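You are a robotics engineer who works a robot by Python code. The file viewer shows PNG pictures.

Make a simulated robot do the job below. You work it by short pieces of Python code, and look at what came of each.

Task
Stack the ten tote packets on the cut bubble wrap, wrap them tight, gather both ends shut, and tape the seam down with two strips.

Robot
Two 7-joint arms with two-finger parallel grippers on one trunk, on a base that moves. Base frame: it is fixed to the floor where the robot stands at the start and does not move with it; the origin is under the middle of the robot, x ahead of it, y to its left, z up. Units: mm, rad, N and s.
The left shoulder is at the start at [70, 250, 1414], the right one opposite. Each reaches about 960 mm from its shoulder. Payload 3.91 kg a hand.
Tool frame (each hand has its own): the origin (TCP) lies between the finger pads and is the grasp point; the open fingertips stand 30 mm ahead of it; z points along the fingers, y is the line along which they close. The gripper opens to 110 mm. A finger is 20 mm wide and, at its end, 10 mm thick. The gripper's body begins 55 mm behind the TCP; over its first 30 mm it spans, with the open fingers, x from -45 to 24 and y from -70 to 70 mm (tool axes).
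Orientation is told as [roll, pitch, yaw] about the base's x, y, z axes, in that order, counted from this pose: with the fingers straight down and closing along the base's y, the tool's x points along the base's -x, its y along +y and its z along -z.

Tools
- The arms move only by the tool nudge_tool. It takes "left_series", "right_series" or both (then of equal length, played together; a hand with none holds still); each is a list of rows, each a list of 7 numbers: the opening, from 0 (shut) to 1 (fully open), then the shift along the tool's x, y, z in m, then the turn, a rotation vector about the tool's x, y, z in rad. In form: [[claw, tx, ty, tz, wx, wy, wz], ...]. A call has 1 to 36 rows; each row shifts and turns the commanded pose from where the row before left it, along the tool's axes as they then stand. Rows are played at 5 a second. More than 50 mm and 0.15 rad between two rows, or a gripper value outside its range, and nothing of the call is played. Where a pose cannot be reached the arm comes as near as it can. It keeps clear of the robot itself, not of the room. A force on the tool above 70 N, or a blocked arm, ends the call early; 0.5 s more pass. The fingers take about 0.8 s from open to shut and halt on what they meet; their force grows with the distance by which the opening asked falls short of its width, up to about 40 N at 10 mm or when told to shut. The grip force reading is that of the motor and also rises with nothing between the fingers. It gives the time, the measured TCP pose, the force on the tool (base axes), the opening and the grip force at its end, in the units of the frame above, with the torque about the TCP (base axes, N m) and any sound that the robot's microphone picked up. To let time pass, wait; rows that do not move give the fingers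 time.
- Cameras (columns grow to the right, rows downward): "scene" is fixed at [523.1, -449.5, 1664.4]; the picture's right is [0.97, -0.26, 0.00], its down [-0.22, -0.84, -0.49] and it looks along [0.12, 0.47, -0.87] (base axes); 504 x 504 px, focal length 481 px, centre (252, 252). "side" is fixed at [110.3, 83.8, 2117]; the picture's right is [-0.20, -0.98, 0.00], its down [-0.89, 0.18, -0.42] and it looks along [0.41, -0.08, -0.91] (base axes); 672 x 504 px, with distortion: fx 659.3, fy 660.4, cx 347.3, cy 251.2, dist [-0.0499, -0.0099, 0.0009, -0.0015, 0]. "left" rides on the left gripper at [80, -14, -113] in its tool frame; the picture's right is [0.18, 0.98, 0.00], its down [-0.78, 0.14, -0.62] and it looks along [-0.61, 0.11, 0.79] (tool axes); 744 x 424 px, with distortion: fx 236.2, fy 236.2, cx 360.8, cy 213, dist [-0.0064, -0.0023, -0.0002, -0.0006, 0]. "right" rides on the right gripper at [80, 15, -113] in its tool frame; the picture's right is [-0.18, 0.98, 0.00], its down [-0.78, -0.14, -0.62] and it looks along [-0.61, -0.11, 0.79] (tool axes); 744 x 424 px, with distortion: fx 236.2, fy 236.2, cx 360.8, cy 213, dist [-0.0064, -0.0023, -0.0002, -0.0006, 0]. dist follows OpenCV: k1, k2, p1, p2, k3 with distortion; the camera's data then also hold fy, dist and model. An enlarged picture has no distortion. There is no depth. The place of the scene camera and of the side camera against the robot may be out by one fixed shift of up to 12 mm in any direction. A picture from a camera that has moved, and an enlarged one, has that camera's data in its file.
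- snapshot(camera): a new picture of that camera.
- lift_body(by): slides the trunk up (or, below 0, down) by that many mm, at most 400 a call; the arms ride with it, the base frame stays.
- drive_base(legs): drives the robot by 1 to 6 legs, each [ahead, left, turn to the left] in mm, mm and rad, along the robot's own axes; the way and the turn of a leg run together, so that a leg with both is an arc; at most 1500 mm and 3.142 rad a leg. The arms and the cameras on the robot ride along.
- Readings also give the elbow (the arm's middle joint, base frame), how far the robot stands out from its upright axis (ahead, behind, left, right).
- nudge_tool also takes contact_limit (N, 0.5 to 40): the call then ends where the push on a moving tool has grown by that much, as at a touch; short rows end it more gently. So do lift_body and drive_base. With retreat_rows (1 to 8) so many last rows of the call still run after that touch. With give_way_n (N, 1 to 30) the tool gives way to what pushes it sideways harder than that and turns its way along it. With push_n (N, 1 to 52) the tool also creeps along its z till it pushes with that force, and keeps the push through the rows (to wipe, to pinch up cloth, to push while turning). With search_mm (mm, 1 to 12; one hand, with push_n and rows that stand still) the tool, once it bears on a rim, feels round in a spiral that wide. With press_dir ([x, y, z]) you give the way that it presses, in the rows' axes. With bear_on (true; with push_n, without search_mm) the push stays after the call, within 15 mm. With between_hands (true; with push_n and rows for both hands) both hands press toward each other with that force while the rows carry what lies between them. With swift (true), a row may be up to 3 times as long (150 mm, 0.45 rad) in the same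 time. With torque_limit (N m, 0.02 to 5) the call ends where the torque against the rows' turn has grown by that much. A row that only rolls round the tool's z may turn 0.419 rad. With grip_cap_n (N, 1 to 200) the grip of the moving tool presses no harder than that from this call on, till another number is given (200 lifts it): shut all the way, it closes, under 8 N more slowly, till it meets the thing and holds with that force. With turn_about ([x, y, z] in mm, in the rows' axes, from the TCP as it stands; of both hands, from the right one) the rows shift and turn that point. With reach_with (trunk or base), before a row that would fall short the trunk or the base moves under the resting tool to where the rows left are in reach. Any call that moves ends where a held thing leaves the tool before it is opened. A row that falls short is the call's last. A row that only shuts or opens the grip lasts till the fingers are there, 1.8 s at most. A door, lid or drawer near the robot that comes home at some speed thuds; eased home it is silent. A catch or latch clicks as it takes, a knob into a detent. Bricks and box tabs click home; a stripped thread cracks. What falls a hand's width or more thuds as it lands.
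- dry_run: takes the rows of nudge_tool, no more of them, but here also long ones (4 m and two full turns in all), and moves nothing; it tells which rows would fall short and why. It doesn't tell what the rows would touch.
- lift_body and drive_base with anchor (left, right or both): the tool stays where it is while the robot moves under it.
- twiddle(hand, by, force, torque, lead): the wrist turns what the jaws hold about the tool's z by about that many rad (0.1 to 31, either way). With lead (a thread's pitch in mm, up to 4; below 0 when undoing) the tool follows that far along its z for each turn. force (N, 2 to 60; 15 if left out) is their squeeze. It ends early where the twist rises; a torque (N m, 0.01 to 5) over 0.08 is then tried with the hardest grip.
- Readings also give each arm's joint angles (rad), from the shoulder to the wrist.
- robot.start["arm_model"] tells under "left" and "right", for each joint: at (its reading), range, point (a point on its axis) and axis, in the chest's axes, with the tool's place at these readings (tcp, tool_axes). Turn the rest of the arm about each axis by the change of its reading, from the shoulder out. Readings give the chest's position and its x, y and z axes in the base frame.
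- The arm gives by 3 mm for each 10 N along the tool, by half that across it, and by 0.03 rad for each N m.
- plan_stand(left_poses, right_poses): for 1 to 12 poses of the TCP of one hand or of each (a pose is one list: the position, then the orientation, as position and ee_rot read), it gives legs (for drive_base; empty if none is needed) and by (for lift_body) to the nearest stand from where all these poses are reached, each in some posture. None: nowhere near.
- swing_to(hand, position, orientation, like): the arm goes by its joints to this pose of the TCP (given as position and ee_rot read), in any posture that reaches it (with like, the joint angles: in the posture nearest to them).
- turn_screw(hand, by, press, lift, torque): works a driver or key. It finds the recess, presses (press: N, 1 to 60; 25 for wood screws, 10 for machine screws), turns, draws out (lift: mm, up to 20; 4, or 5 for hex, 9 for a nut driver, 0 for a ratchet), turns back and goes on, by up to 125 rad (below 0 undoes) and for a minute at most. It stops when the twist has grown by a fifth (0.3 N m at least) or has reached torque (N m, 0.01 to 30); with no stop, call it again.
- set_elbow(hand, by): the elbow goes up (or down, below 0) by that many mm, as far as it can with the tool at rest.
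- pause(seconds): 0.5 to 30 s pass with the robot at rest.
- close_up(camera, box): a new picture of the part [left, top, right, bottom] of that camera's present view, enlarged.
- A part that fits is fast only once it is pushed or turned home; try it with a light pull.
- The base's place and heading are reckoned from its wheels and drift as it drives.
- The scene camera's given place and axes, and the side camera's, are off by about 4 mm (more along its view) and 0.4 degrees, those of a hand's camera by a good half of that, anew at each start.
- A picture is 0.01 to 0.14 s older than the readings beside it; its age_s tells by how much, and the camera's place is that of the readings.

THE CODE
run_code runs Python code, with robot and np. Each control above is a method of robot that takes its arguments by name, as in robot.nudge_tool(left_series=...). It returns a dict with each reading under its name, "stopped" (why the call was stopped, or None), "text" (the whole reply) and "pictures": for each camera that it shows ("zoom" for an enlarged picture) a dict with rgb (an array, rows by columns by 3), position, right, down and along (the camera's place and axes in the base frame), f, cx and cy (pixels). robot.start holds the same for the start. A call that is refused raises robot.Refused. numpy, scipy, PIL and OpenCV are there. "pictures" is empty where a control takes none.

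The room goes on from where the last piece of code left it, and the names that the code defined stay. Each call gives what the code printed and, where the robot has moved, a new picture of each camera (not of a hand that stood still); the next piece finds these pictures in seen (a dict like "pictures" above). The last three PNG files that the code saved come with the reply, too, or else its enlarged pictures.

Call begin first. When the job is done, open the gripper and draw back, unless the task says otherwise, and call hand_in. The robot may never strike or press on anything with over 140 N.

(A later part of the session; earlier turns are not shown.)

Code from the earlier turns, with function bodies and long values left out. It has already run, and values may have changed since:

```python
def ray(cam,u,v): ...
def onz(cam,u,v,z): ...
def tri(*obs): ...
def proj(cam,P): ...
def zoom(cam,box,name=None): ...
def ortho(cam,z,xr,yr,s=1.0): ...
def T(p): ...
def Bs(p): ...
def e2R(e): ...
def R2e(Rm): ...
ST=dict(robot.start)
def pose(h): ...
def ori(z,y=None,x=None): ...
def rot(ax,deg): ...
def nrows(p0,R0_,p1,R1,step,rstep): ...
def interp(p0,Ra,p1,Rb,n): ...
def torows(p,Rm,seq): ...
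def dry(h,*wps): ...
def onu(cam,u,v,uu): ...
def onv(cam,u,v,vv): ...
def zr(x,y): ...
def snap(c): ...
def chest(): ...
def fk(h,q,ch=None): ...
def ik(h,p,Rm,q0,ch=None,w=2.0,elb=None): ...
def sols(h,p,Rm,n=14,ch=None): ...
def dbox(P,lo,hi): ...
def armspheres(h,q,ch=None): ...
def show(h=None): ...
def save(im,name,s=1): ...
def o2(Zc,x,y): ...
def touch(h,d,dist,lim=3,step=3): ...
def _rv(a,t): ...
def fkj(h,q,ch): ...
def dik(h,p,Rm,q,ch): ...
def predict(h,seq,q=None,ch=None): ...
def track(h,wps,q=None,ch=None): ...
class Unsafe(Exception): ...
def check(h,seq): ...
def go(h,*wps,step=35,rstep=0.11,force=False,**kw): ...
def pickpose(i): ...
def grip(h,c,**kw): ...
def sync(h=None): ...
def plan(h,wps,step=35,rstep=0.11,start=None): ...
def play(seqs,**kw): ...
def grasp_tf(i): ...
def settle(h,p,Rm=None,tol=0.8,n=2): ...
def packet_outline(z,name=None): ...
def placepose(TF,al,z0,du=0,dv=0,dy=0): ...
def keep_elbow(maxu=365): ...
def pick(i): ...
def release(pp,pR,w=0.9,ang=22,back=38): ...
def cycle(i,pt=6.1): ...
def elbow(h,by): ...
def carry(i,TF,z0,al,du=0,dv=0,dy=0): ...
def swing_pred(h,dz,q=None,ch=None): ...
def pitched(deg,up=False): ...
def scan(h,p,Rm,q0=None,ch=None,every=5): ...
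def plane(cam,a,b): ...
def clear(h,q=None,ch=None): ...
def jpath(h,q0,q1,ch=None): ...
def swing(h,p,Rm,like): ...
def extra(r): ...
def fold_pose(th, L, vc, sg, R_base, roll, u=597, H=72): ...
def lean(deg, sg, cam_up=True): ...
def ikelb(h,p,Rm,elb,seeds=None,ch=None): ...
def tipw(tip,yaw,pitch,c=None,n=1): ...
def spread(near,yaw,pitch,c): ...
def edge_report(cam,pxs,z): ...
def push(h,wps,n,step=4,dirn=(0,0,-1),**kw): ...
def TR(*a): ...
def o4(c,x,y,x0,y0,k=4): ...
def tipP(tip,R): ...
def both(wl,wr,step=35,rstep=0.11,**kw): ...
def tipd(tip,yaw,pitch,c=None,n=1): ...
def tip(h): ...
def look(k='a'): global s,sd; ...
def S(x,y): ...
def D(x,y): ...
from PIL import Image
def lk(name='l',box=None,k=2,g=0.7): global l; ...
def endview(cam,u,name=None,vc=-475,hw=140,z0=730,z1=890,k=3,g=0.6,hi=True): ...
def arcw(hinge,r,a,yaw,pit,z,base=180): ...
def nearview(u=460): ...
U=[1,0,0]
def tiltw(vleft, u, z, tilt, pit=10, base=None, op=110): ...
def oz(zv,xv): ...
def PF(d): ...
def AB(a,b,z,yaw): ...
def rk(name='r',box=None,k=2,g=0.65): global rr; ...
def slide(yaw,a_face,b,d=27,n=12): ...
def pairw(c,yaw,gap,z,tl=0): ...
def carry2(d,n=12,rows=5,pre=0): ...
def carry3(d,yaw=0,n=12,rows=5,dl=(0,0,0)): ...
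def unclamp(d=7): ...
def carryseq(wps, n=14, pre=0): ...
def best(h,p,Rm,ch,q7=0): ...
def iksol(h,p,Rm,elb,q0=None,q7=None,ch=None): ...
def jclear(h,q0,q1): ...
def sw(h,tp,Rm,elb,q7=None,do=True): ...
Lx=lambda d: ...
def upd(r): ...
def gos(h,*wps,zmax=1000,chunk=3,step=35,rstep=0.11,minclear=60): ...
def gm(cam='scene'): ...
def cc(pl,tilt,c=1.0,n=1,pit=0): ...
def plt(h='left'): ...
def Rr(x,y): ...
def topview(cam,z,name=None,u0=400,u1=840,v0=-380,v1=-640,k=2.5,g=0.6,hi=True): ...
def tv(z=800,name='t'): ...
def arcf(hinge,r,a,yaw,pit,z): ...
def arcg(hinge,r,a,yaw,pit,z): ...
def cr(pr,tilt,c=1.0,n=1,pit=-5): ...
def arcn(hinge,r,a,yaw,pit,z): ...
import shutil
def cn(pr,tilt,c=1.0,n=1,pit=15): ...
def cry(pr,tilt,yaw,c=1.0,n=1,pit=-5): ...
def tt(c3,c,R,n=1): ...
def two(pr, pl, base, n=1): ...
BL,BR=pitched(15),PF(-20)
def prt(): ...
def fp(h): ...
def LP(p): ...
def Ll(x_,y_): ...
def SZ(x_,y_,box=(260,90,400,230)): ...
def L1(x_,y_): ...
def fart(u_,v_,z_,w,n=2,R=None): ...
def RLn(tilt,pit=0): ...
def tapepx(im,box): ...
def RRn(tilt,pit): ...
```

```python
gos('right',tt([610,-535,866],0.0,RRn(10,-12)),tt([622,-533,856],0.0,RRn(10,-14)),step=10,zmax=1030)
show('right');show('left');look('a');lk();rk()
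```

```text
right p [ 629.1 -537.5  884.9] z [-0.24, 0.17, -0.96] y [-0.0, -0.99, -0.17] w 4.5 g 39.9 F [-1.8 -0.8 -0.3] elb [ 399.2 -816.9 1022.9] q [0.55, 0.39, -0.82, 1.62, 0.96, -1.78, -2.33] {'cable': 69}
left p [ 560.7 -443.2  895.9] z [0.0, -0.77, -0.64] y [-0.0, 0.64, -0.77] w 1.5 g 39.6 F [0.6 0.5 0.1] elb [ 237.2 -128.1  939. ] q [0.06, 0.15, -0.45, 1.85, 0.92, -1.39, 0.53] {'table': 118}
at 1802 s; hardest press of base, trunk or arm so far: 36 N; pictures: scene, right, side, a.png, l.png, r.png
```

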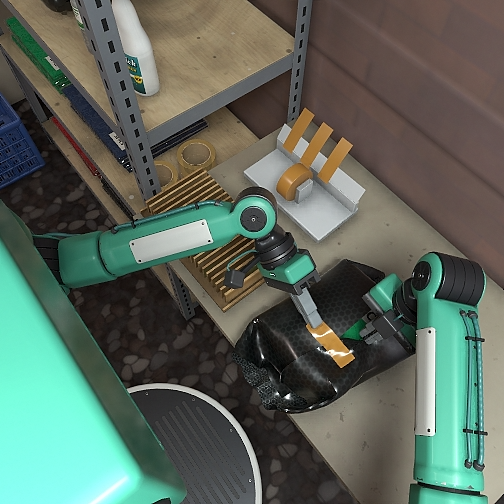

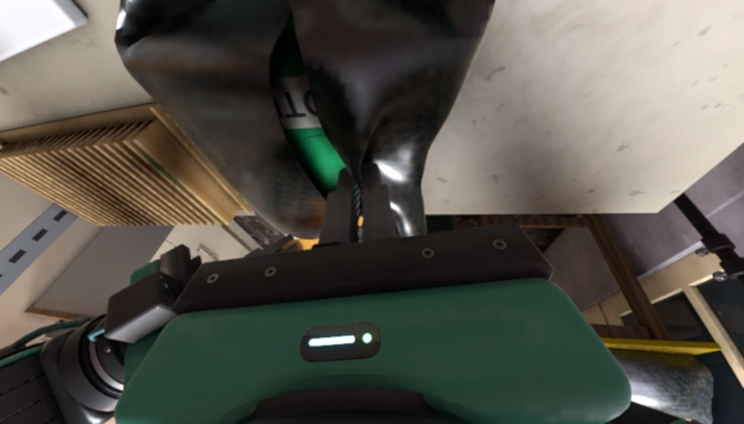

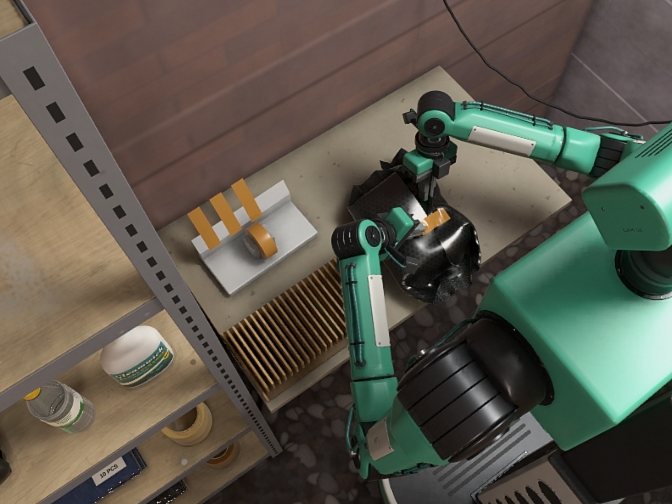

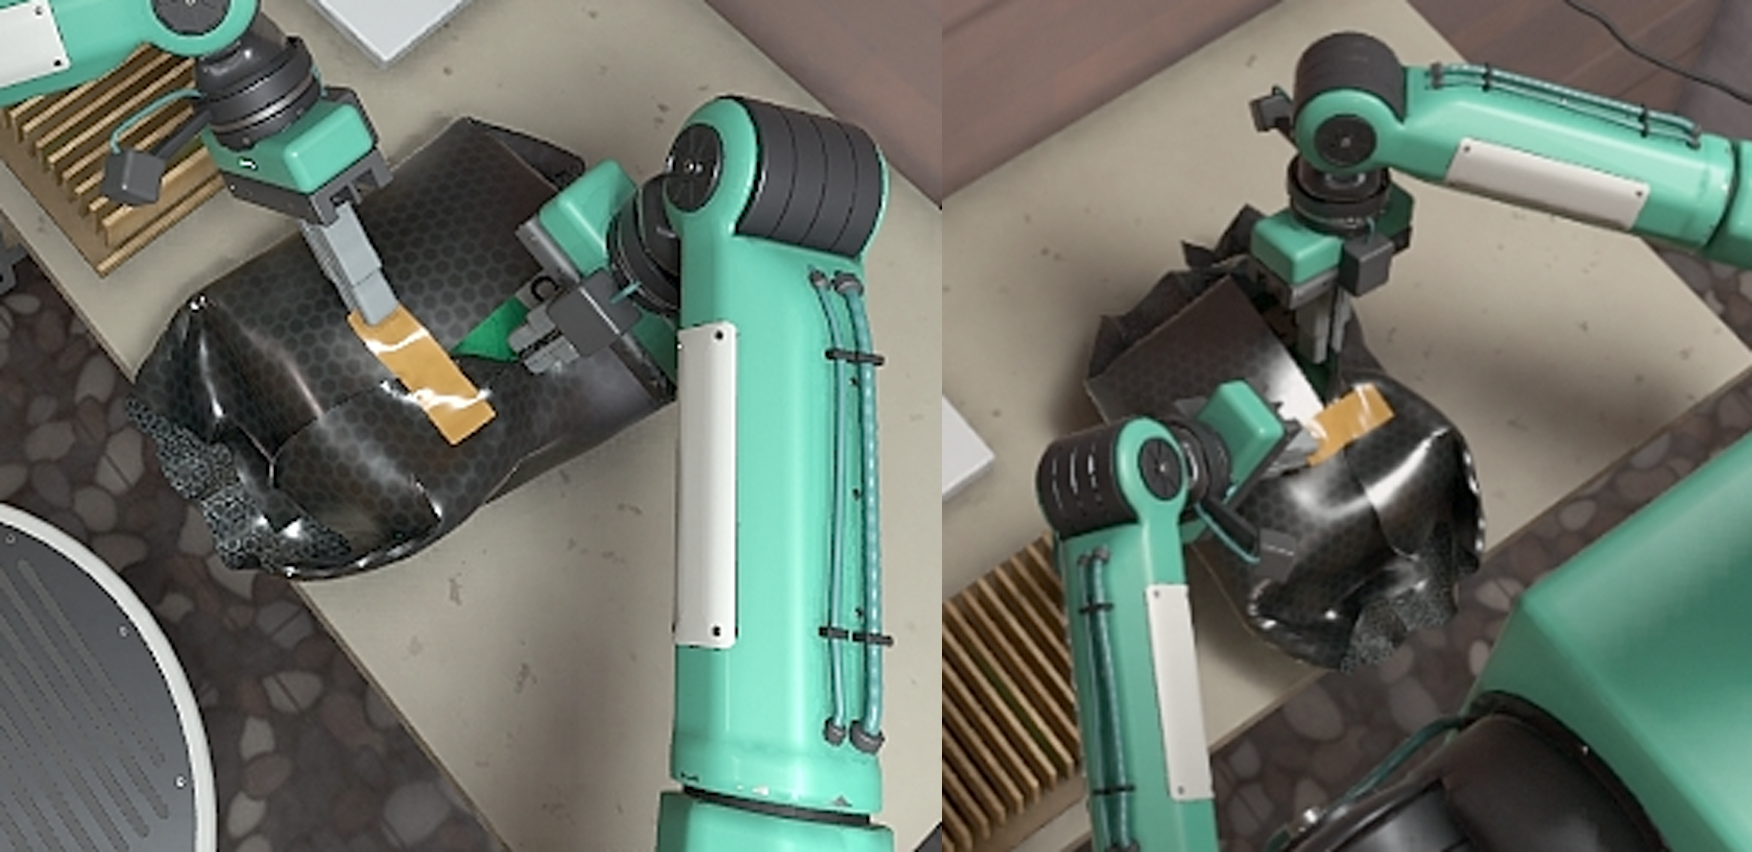

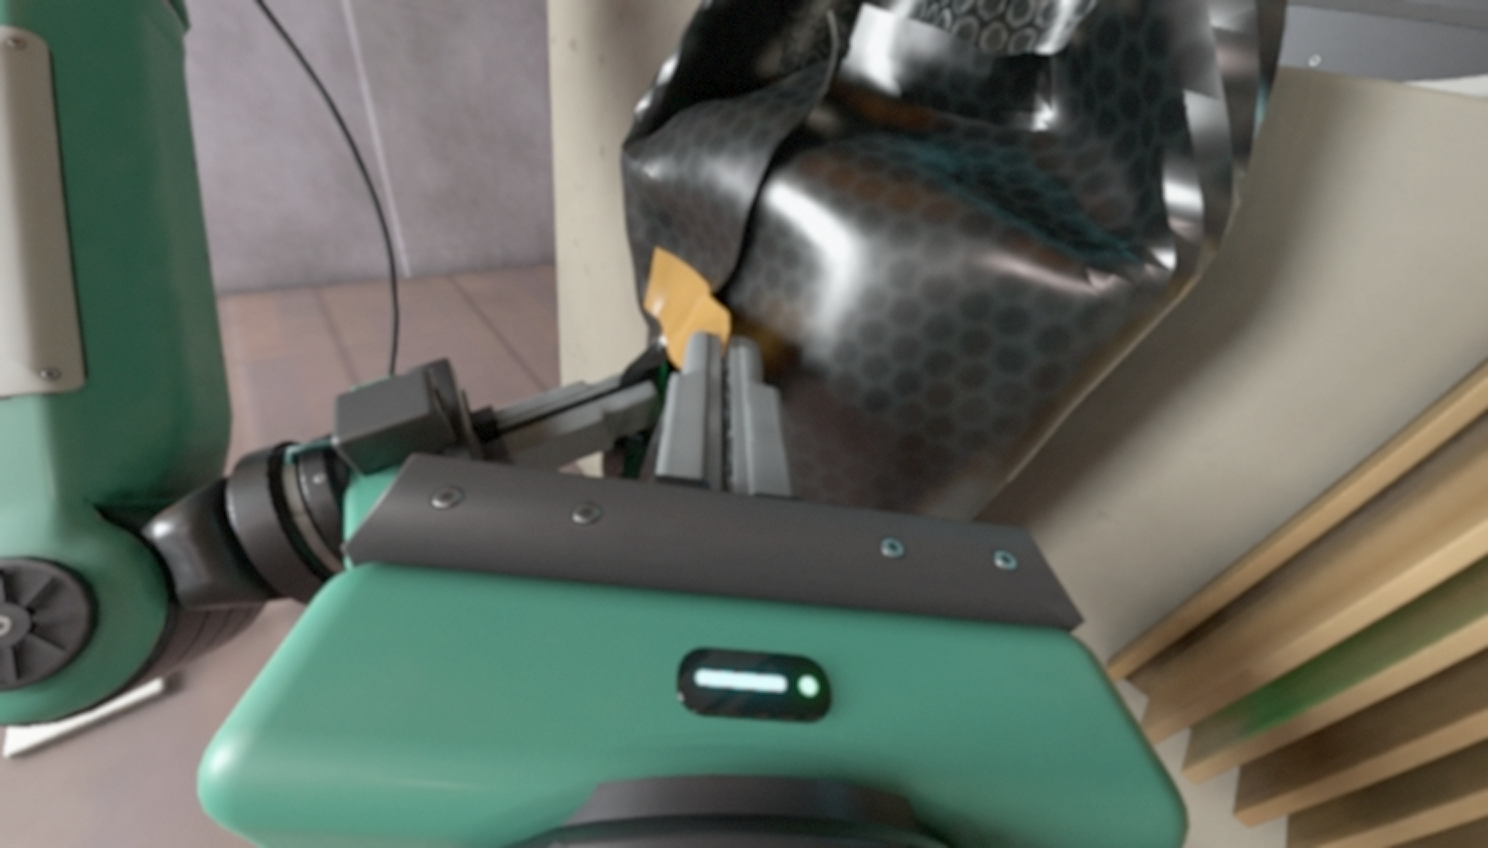

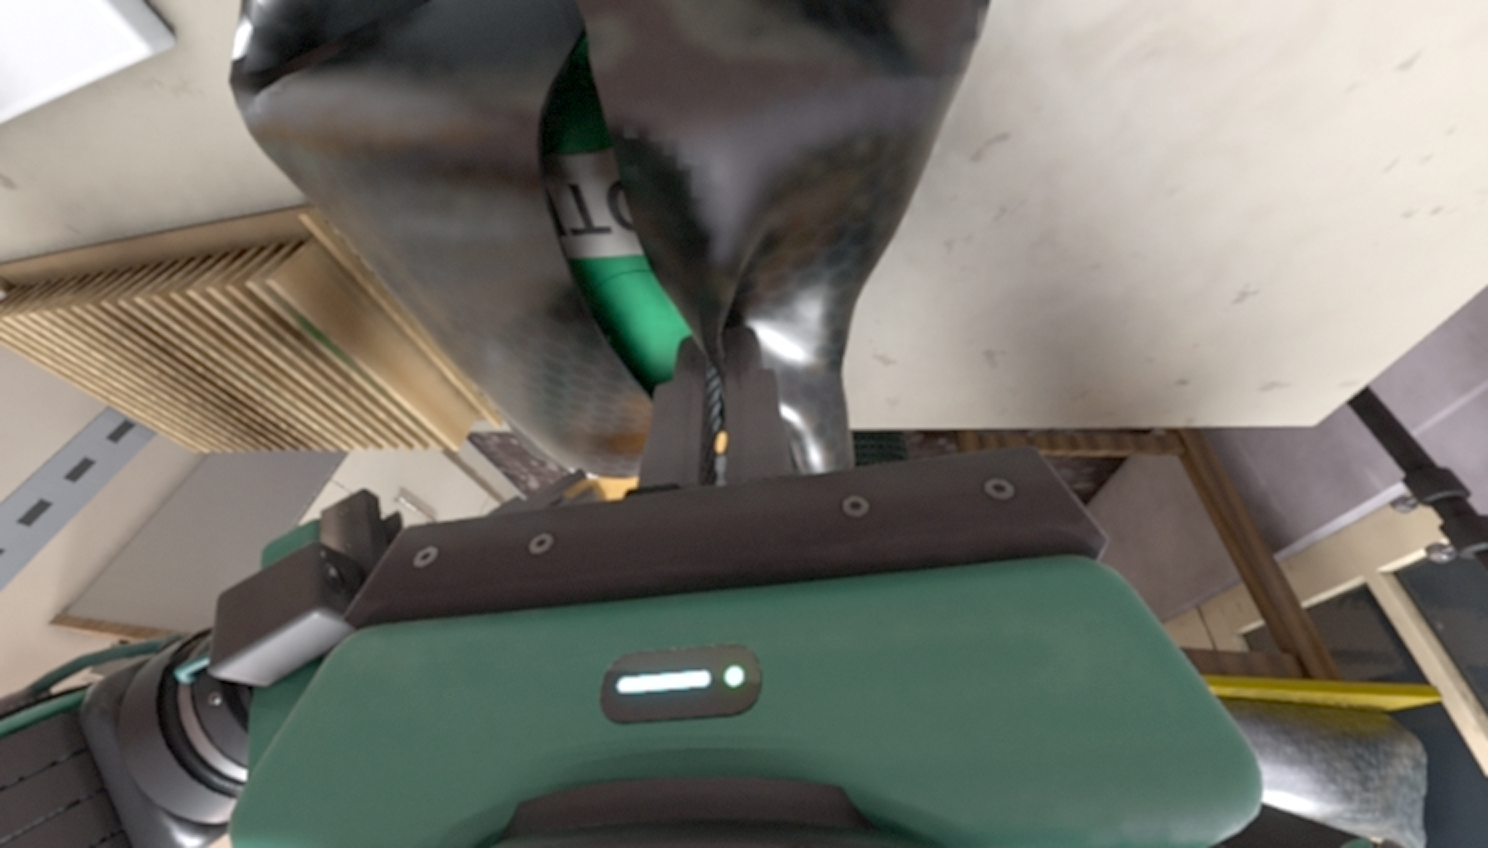

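```python
tv(850,'t1');tv(775,'t2');zoom('scene',[220,240,440,460],'z.png')
z=robot.close_up(camera='side',box=[330,130,510,310])['pictures']['zoom']['rgb'];im=(255*(z/255.)**0.6).astype(np.uint8);Image.fromarray(im).resize((1000,1000)).save('z1.png')
```

```text
at 1802 s; hardest press of base, trunk or arm so far: 36 N; pictures: t2.png, z.png, z1.png
```

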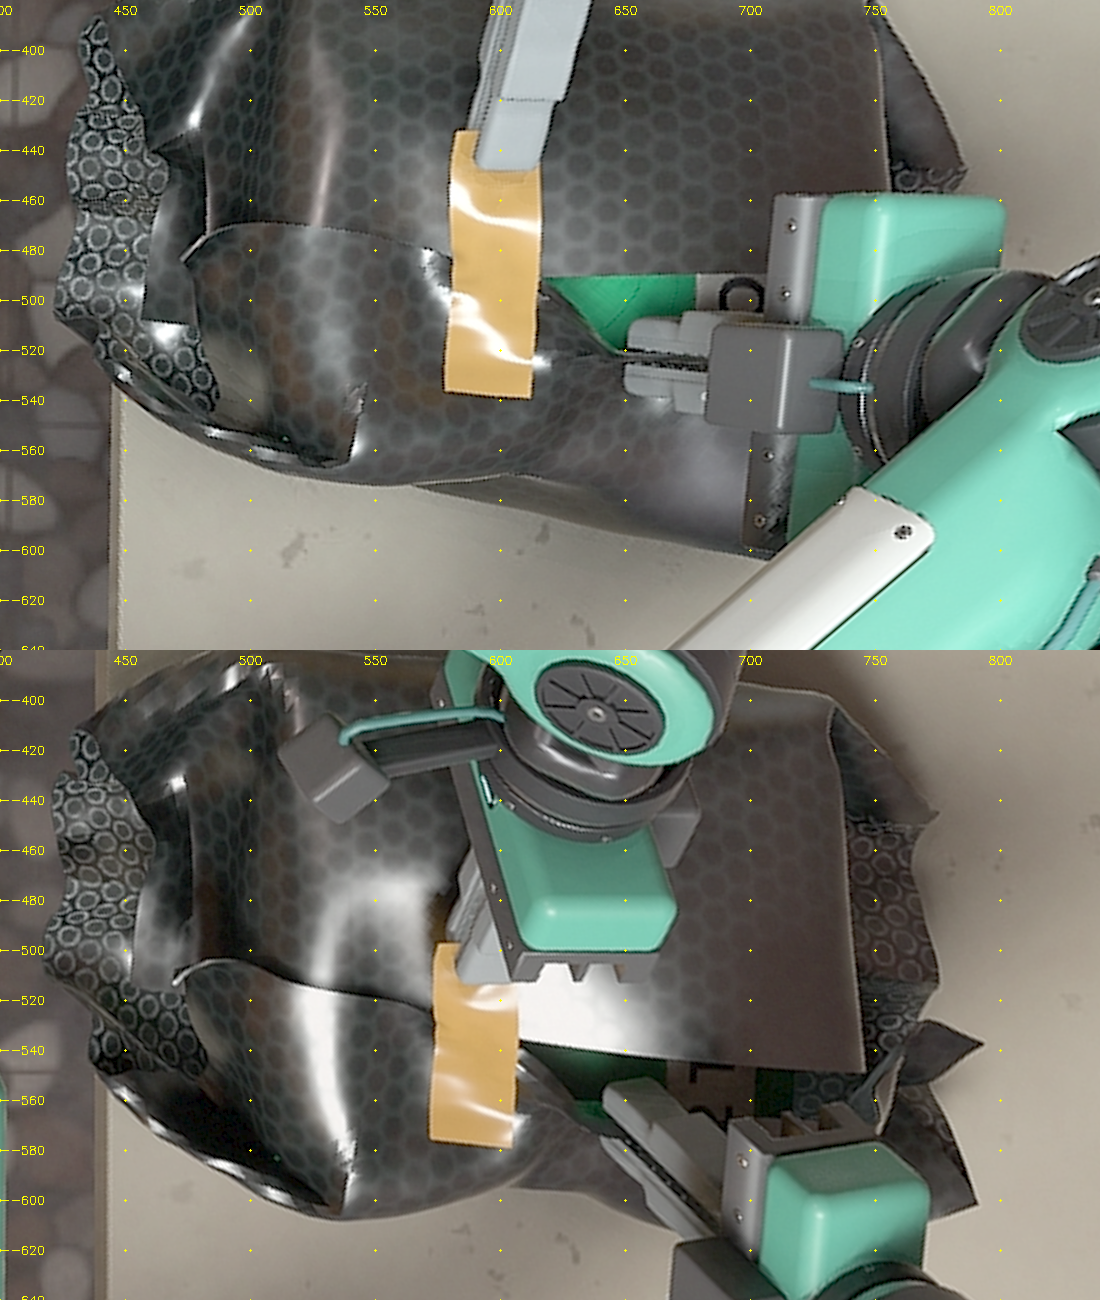

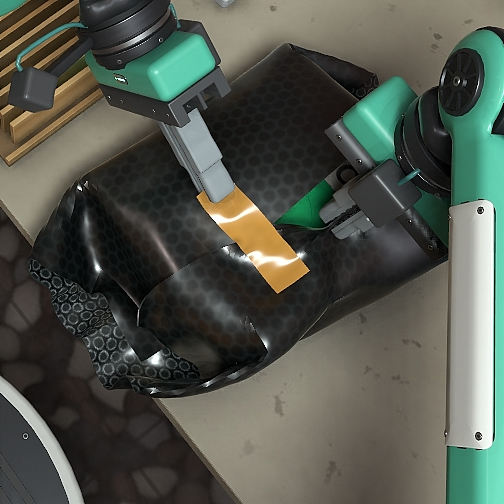

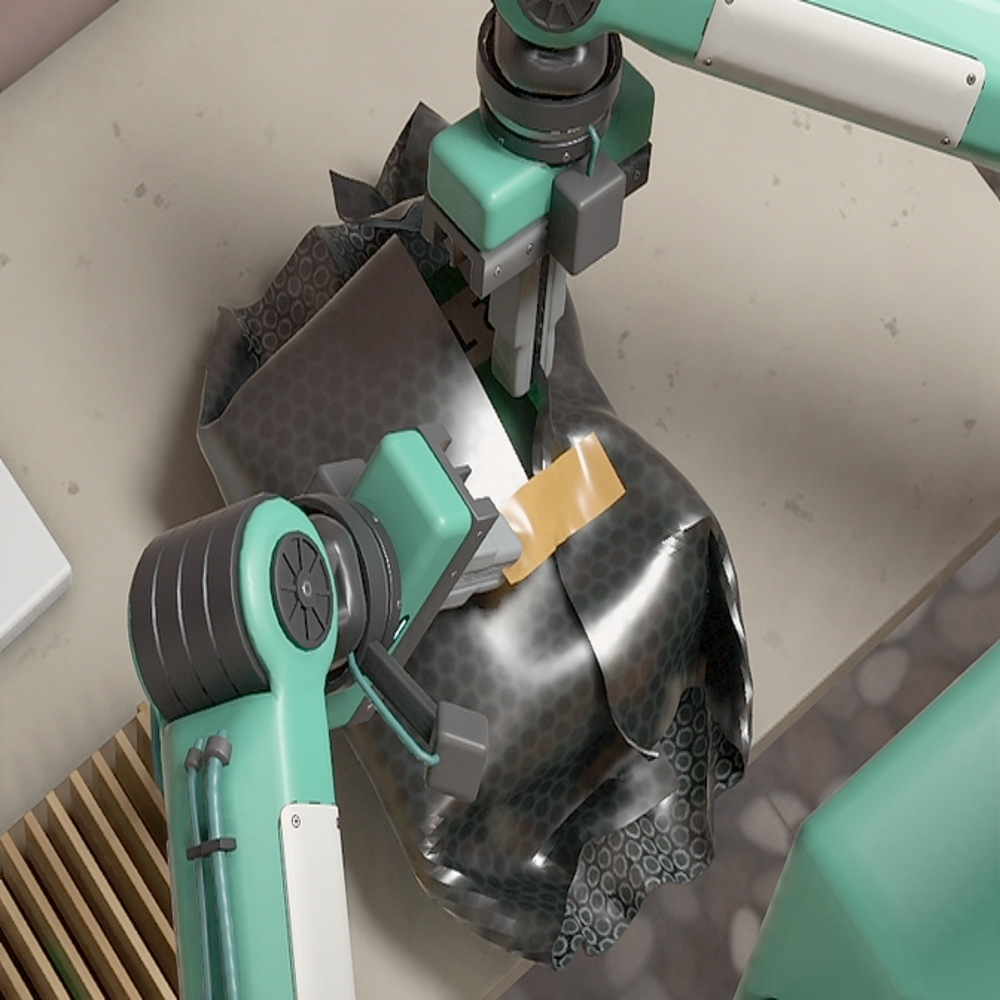

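```python
go('right',tt([622,-539,857],0.2,RRn(10,-14),3))
go('right',tt([636,-545,915],0.2,RRn(6,-16)),step=12)
gos('right',tt([690,-530,935],0.4,RRn(0,-18)),zmax=1050)
show('right');show('left');look('a');lk();rk()
```

```text
right p [ 699.  -531.1  964.2] z [-0.31, -0.0, -0.95] y [0.0, -1.0, 0.0] w 44.3 g 0.1 F [0.6 0.7 0.1] elb [ 499.9 -794.  1107.5] q [0.9, 0.34, -1.02, 1.42, 1.15, -1.92, -2.24] {'wall': 105}
left p [ 560.2 -443.1  896. ] z [-0.0, -0.77, -0.64] y [-0.0, 0.64, -0.77] w 1.5 g 40.3 F [0.3 0.3 0.3] elb [ 235.6 -128.4  943.1] q [0.06, 0.15, -0.45, 1.86, 0.92, -1.39, 0.53] {'table': 118}
at 1807 s; hardest press of base, trunk or arm so far: 36 N; pictures: scene, right, side, a.png, l.png, r.png
```

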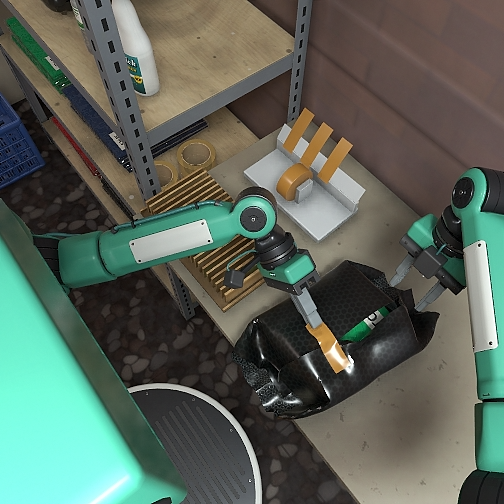

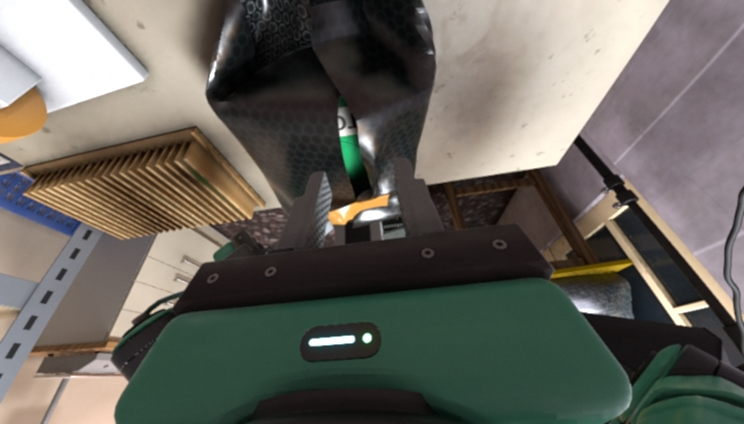

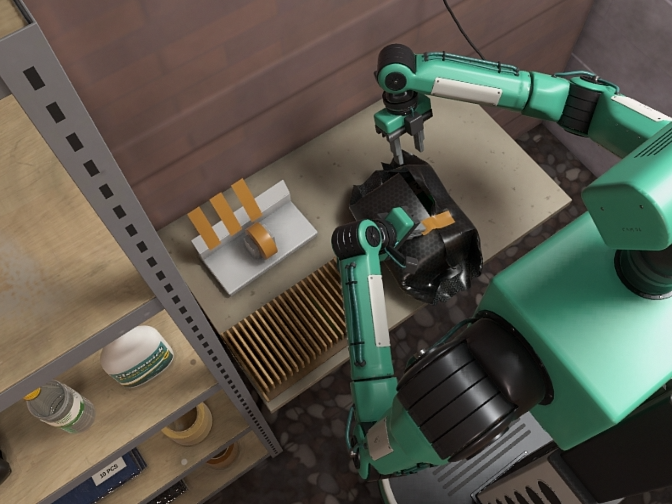

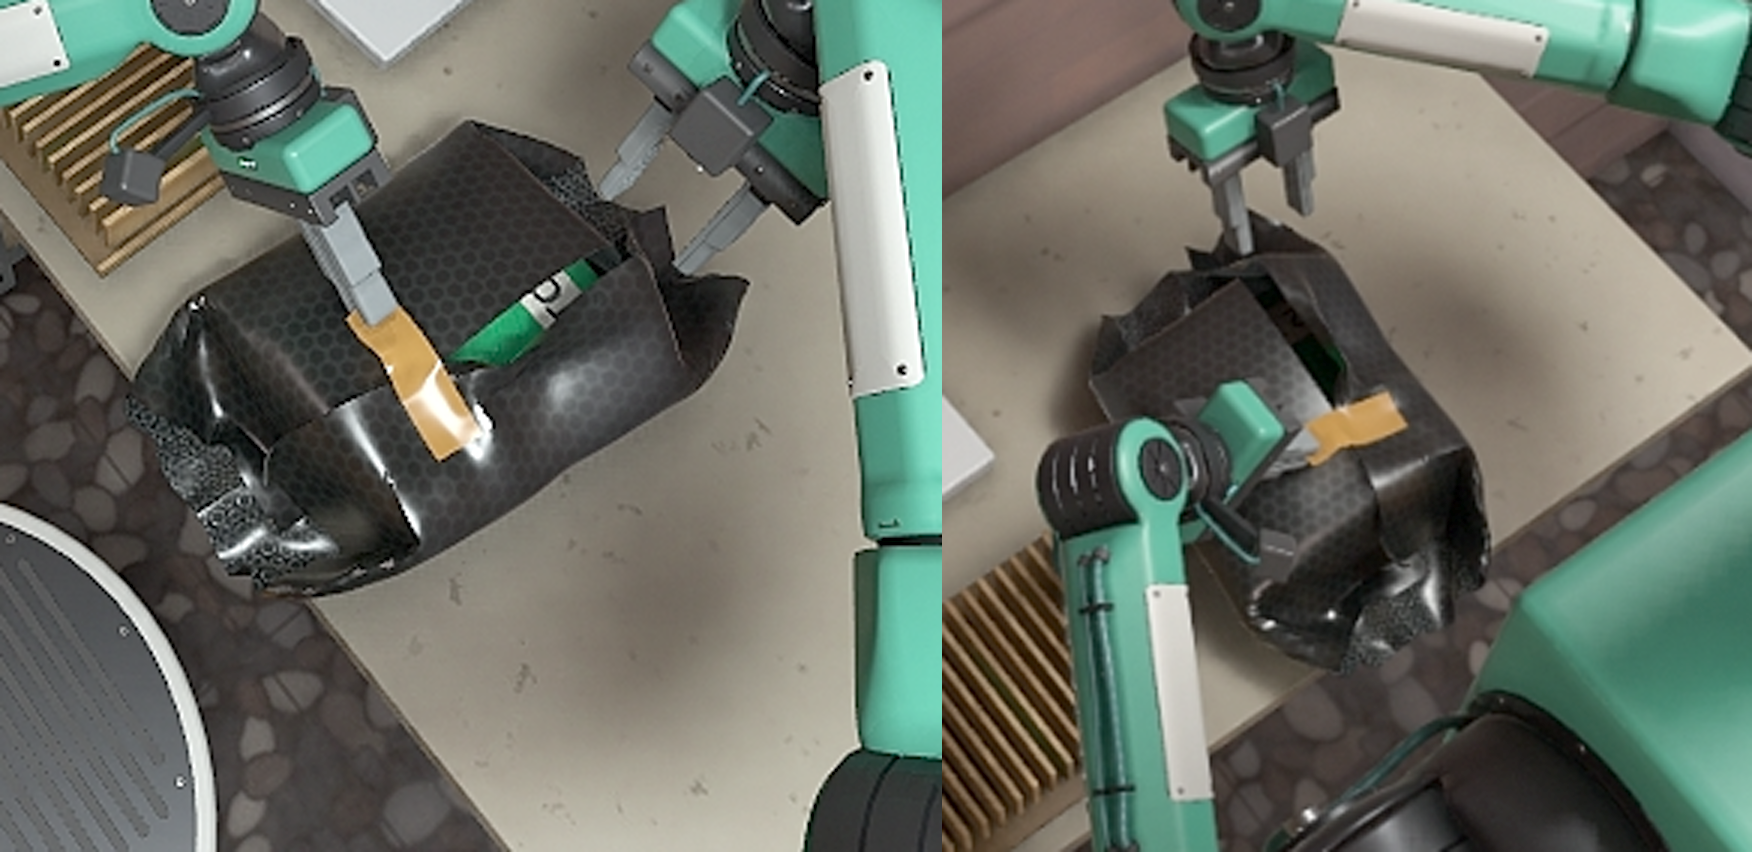

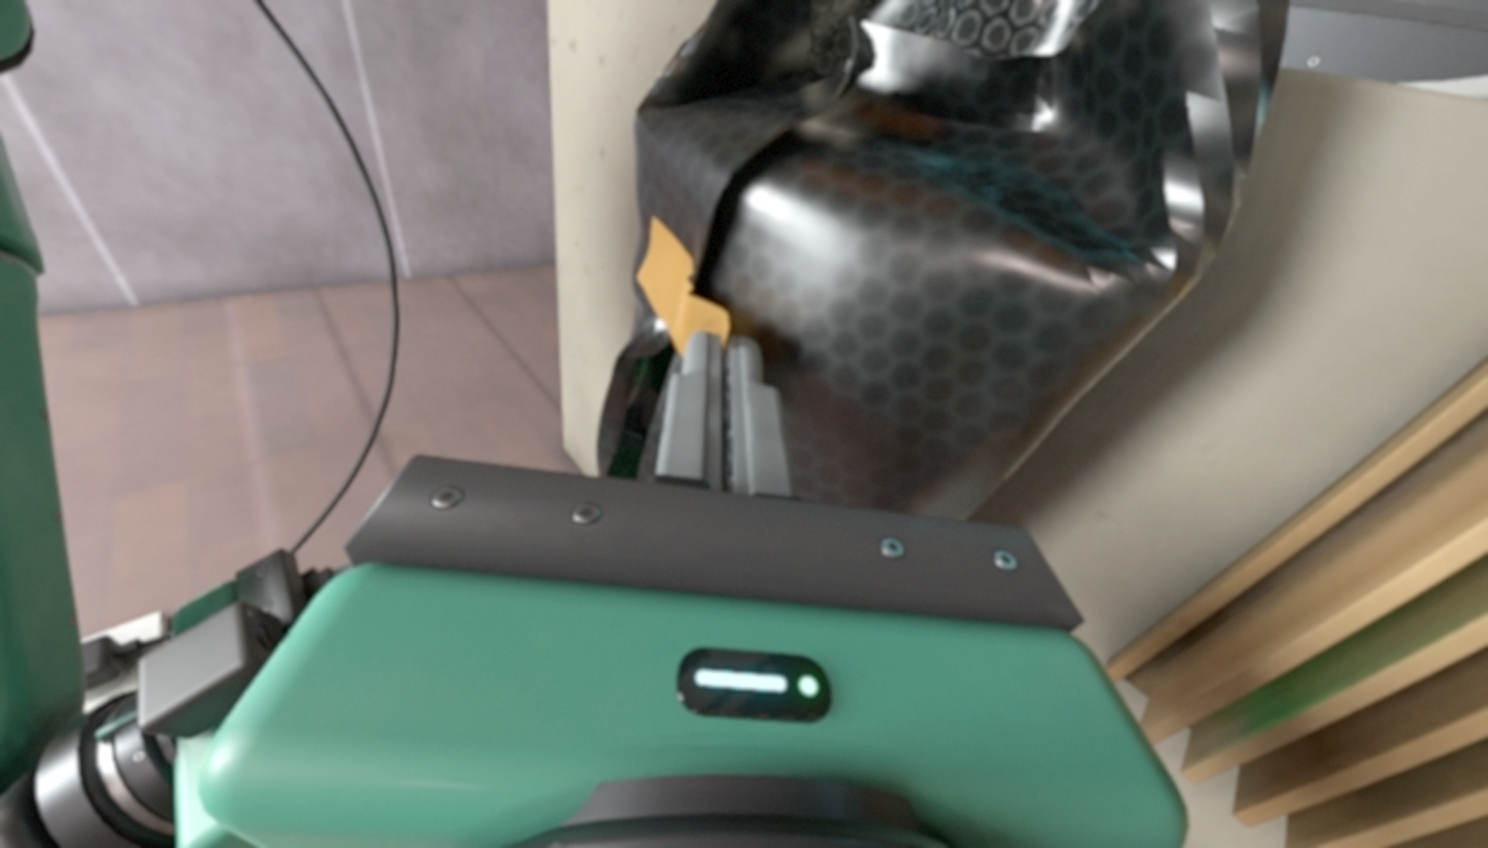

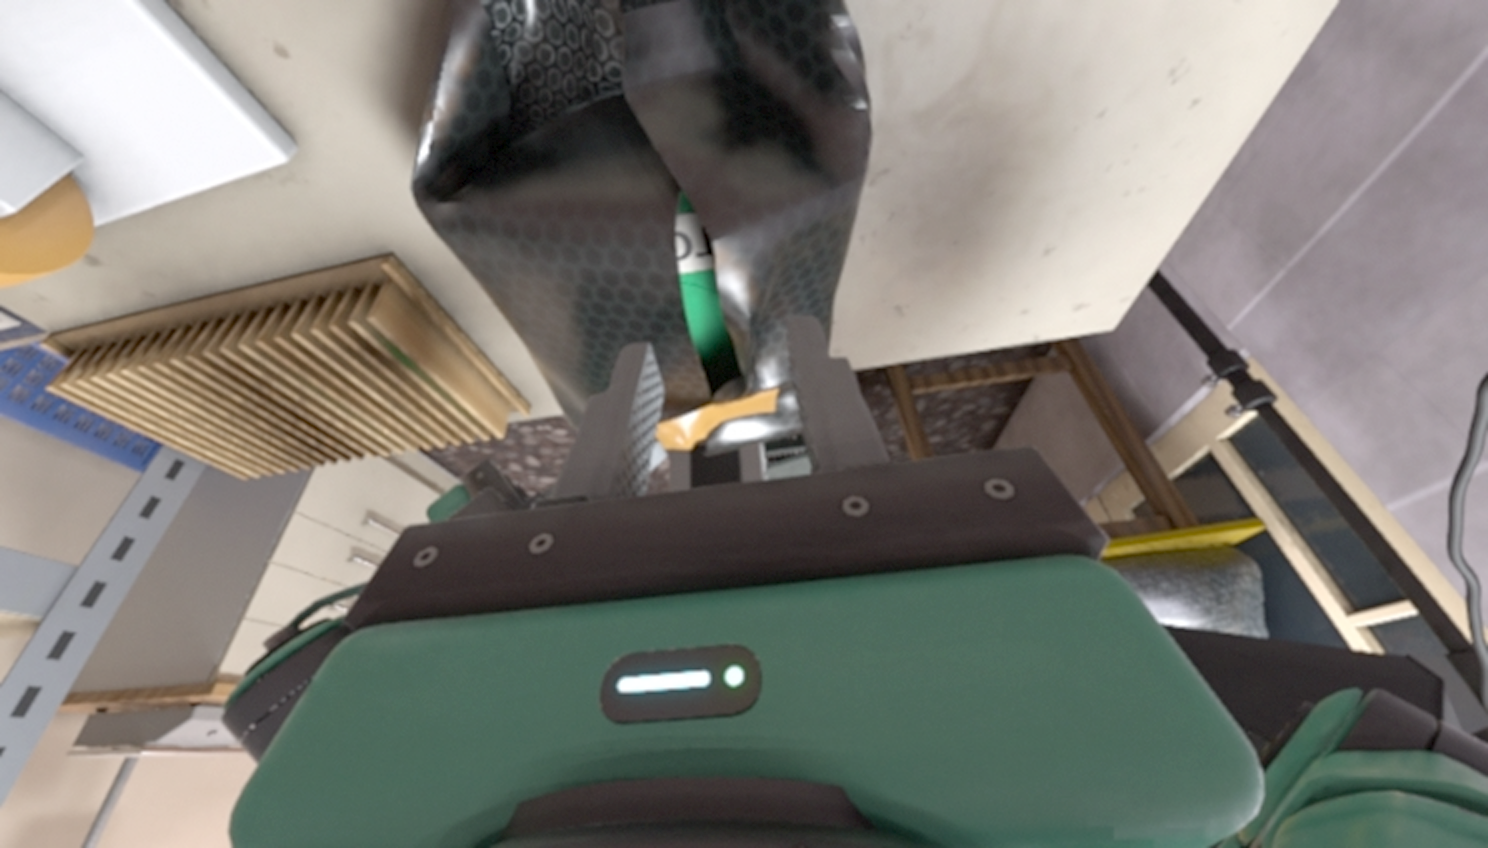

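```python
grip('right',0.02)
Rq=RRn(0,-27)
gos('right',tt([640,-470,900],0.02,Rq),tt([608,-458,880],0.02,Rq),zmax=1060,step=20)
show('right')
r=go('right',tt([606,-468,836],0.02,Rq),step=5,contact_limit=3)
print(tip('right'));show('right');show('left');look('a');lk()
```

```text
right p [ 621.6 -457.9  906.1] z [-0.45, 0.0, -0.89] y [0.0, -1.0, -0.0] w 2.6 g 0.0 F [ 0.1  0.2 -1.5] elb [ 508.5 -772.4 1110.1] q [0.94, 0.28, -1.32, 1.4, 1.38, -1.74, -2.06] {}
MSG ["stopped in row 9 (right hand): the force on the tool changed by as much as was asked; the commanded pose now lies on the row's line, as far along as the tool got"]
[ 605.7 -465.8  840.5]
right p [ 619.4 -465.8  867.2] z [-0.46, 0.0, -0.89] y [-0.0, -1.0, 0.0] w 2.2 g 0.1 F [-0.5  0.1  2.2] elb [ 498.9 -773.1 1093.4] q [0.9, 0.28, -1.34, 1.35, 1.34, -1.69, -2.11] {}
left p [ 559.5 -444.   896.8] z [-0.0, -0.77, -0.64] y [-0.0, 0.64, -0.77] w 1.5 g 40.2 F [-0.5  0.2  0.8] elb [ 236.8 -127.7  940. ] q [0.06, 0.15, -0.45, 1.85, 0.92, -1.39, 0.53] {'table': 117}
at 1813 s; hardest press of base, trunk or arm so far: 36 N; pictures: scene, right, side, a.png, l.png
```

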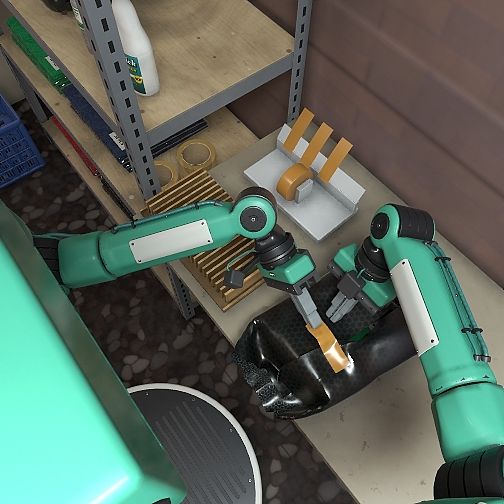

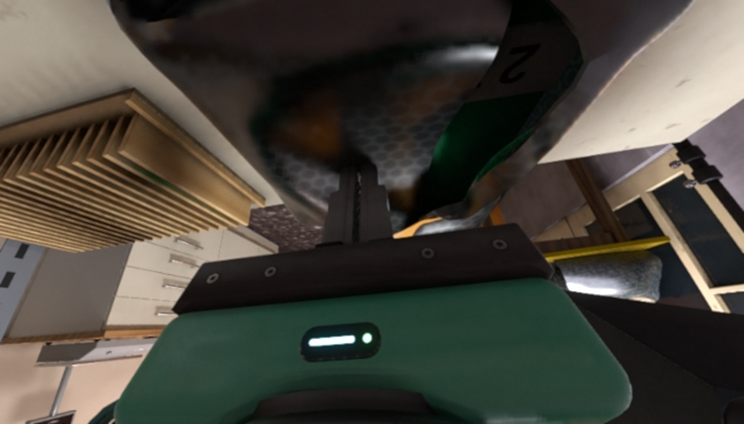

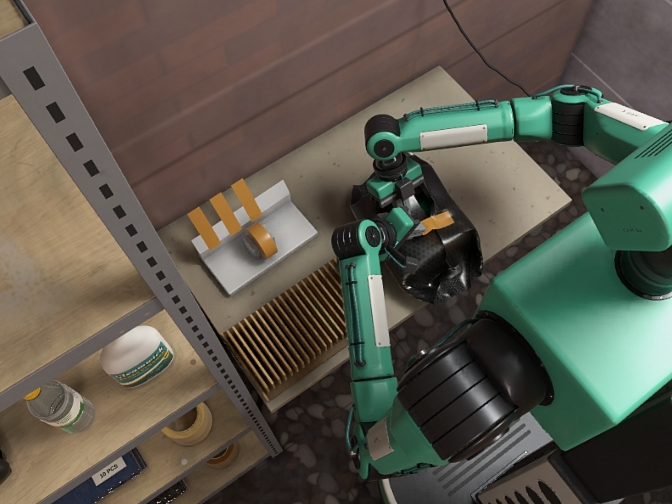

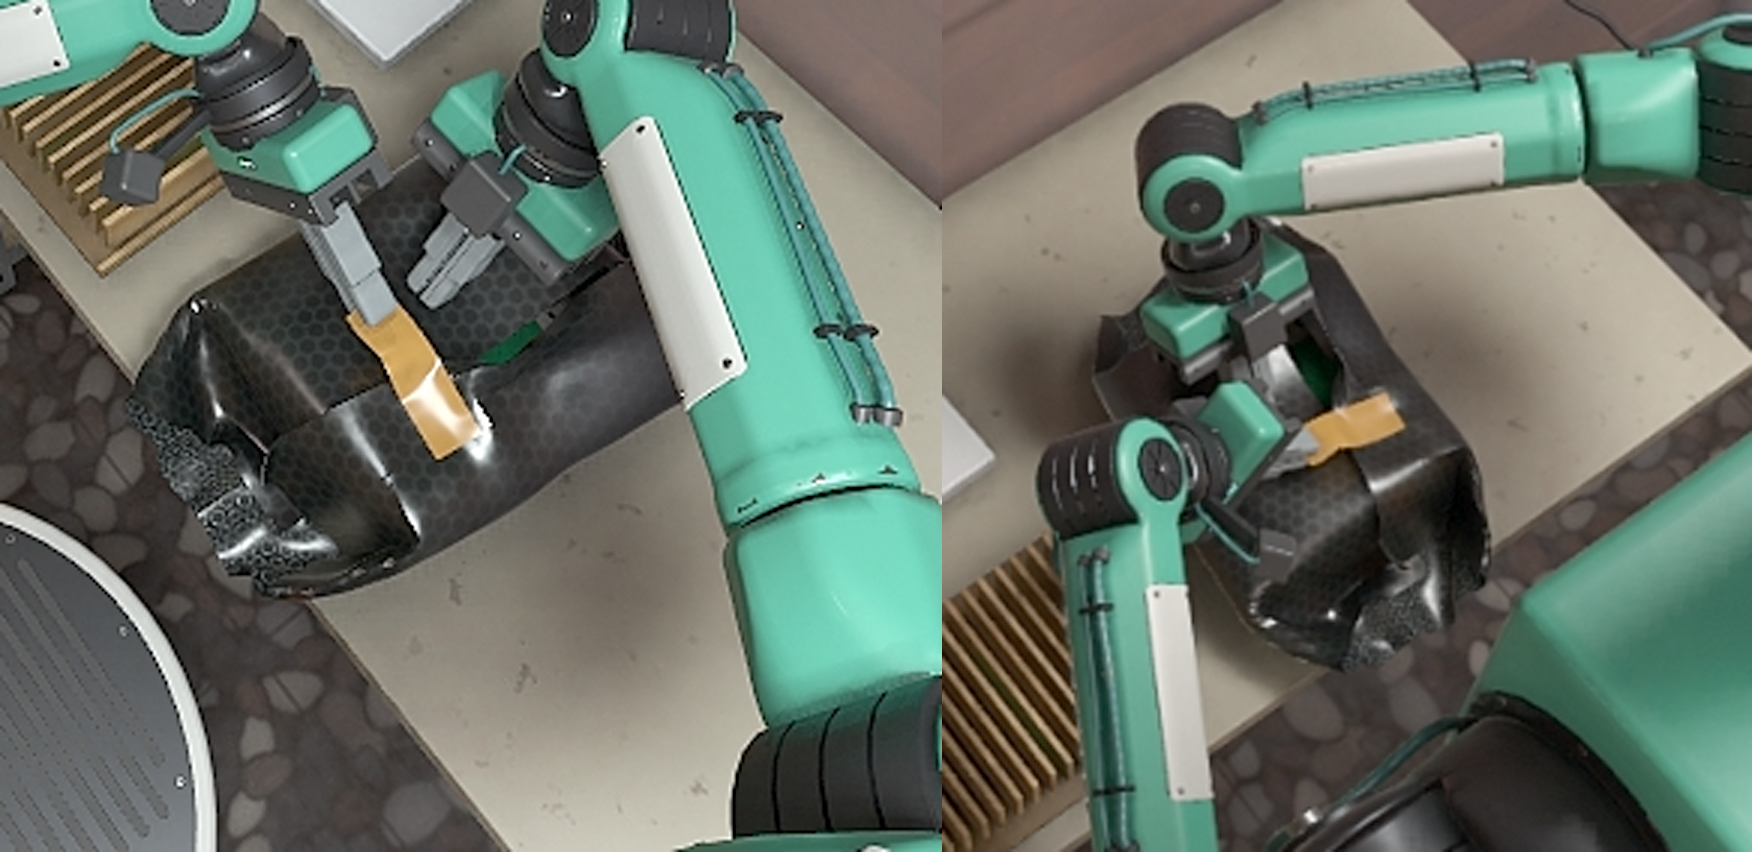

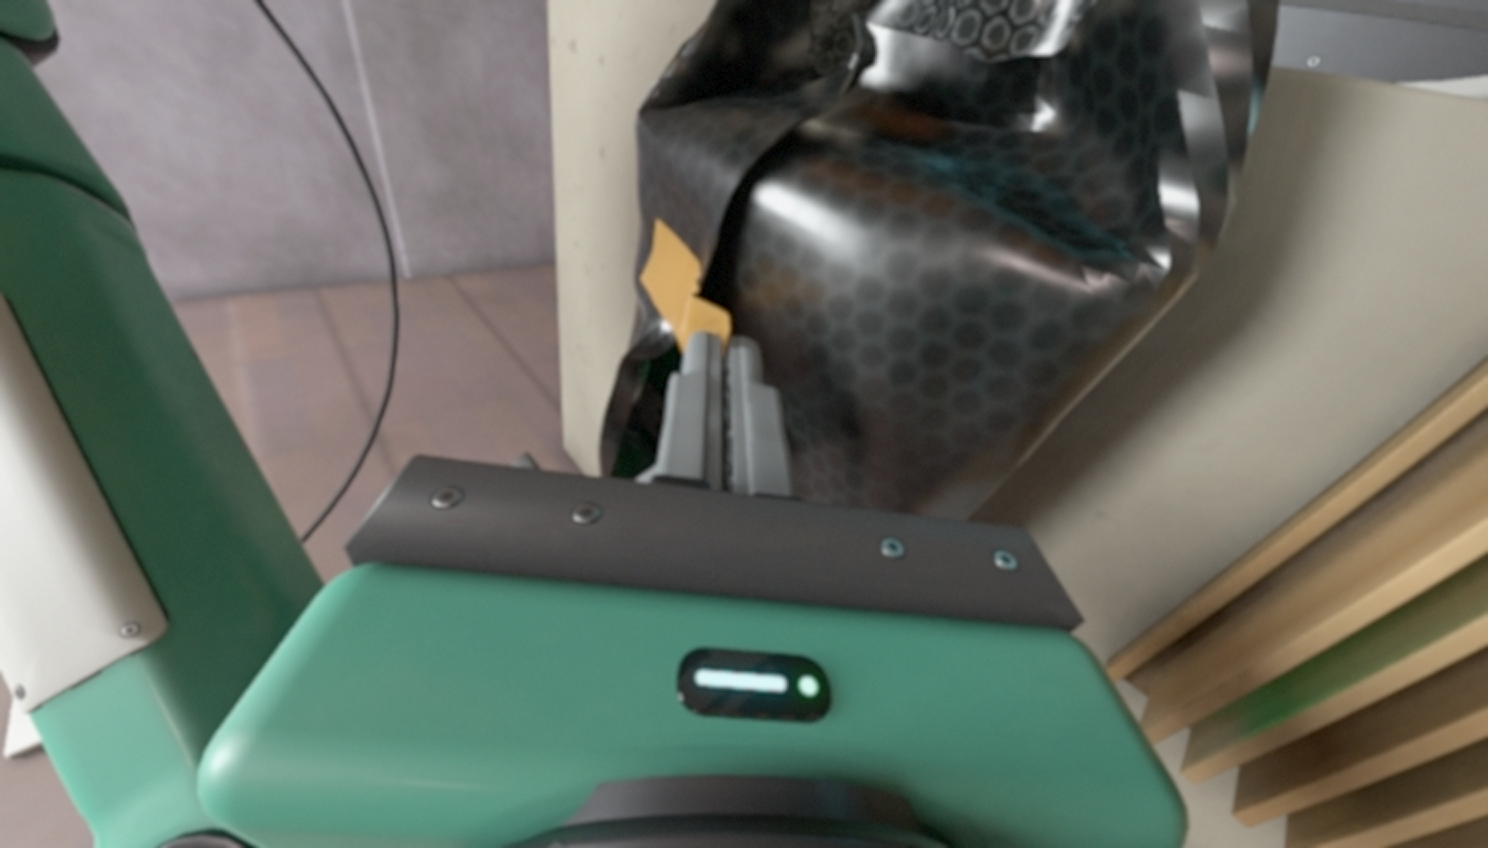

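```python
go('right',tt([604,-484,841],0.02,Rq),step=5)
print(np.round(ST['right_force'],1));look('a');shutil.copy('a.png','a1.png')
go('right',tt([603,-500,841],0.02,Rq),step=5)
show('right');look('a');tv(835)
```

```text
[ 0.5 -0.4 -0.9]
right p [ 617.  -498.4  867.9] z [-0.45, 0.0, -0.89] y [-0.0, -1.0, -0.0] w 2.2 g 0.1 F [0.1 0.8 2.2] elb [ 494.7 -799.3 1098.7] q [0.89, 0.36, -1.33, 1.4, 1.35, -1.7, -2.13] {'cable': 119}
at 1815 s; hardest press of base, trunk or arm so far: 36 N; pictures: scene, right, side, a1.png, a.png, t.png
```

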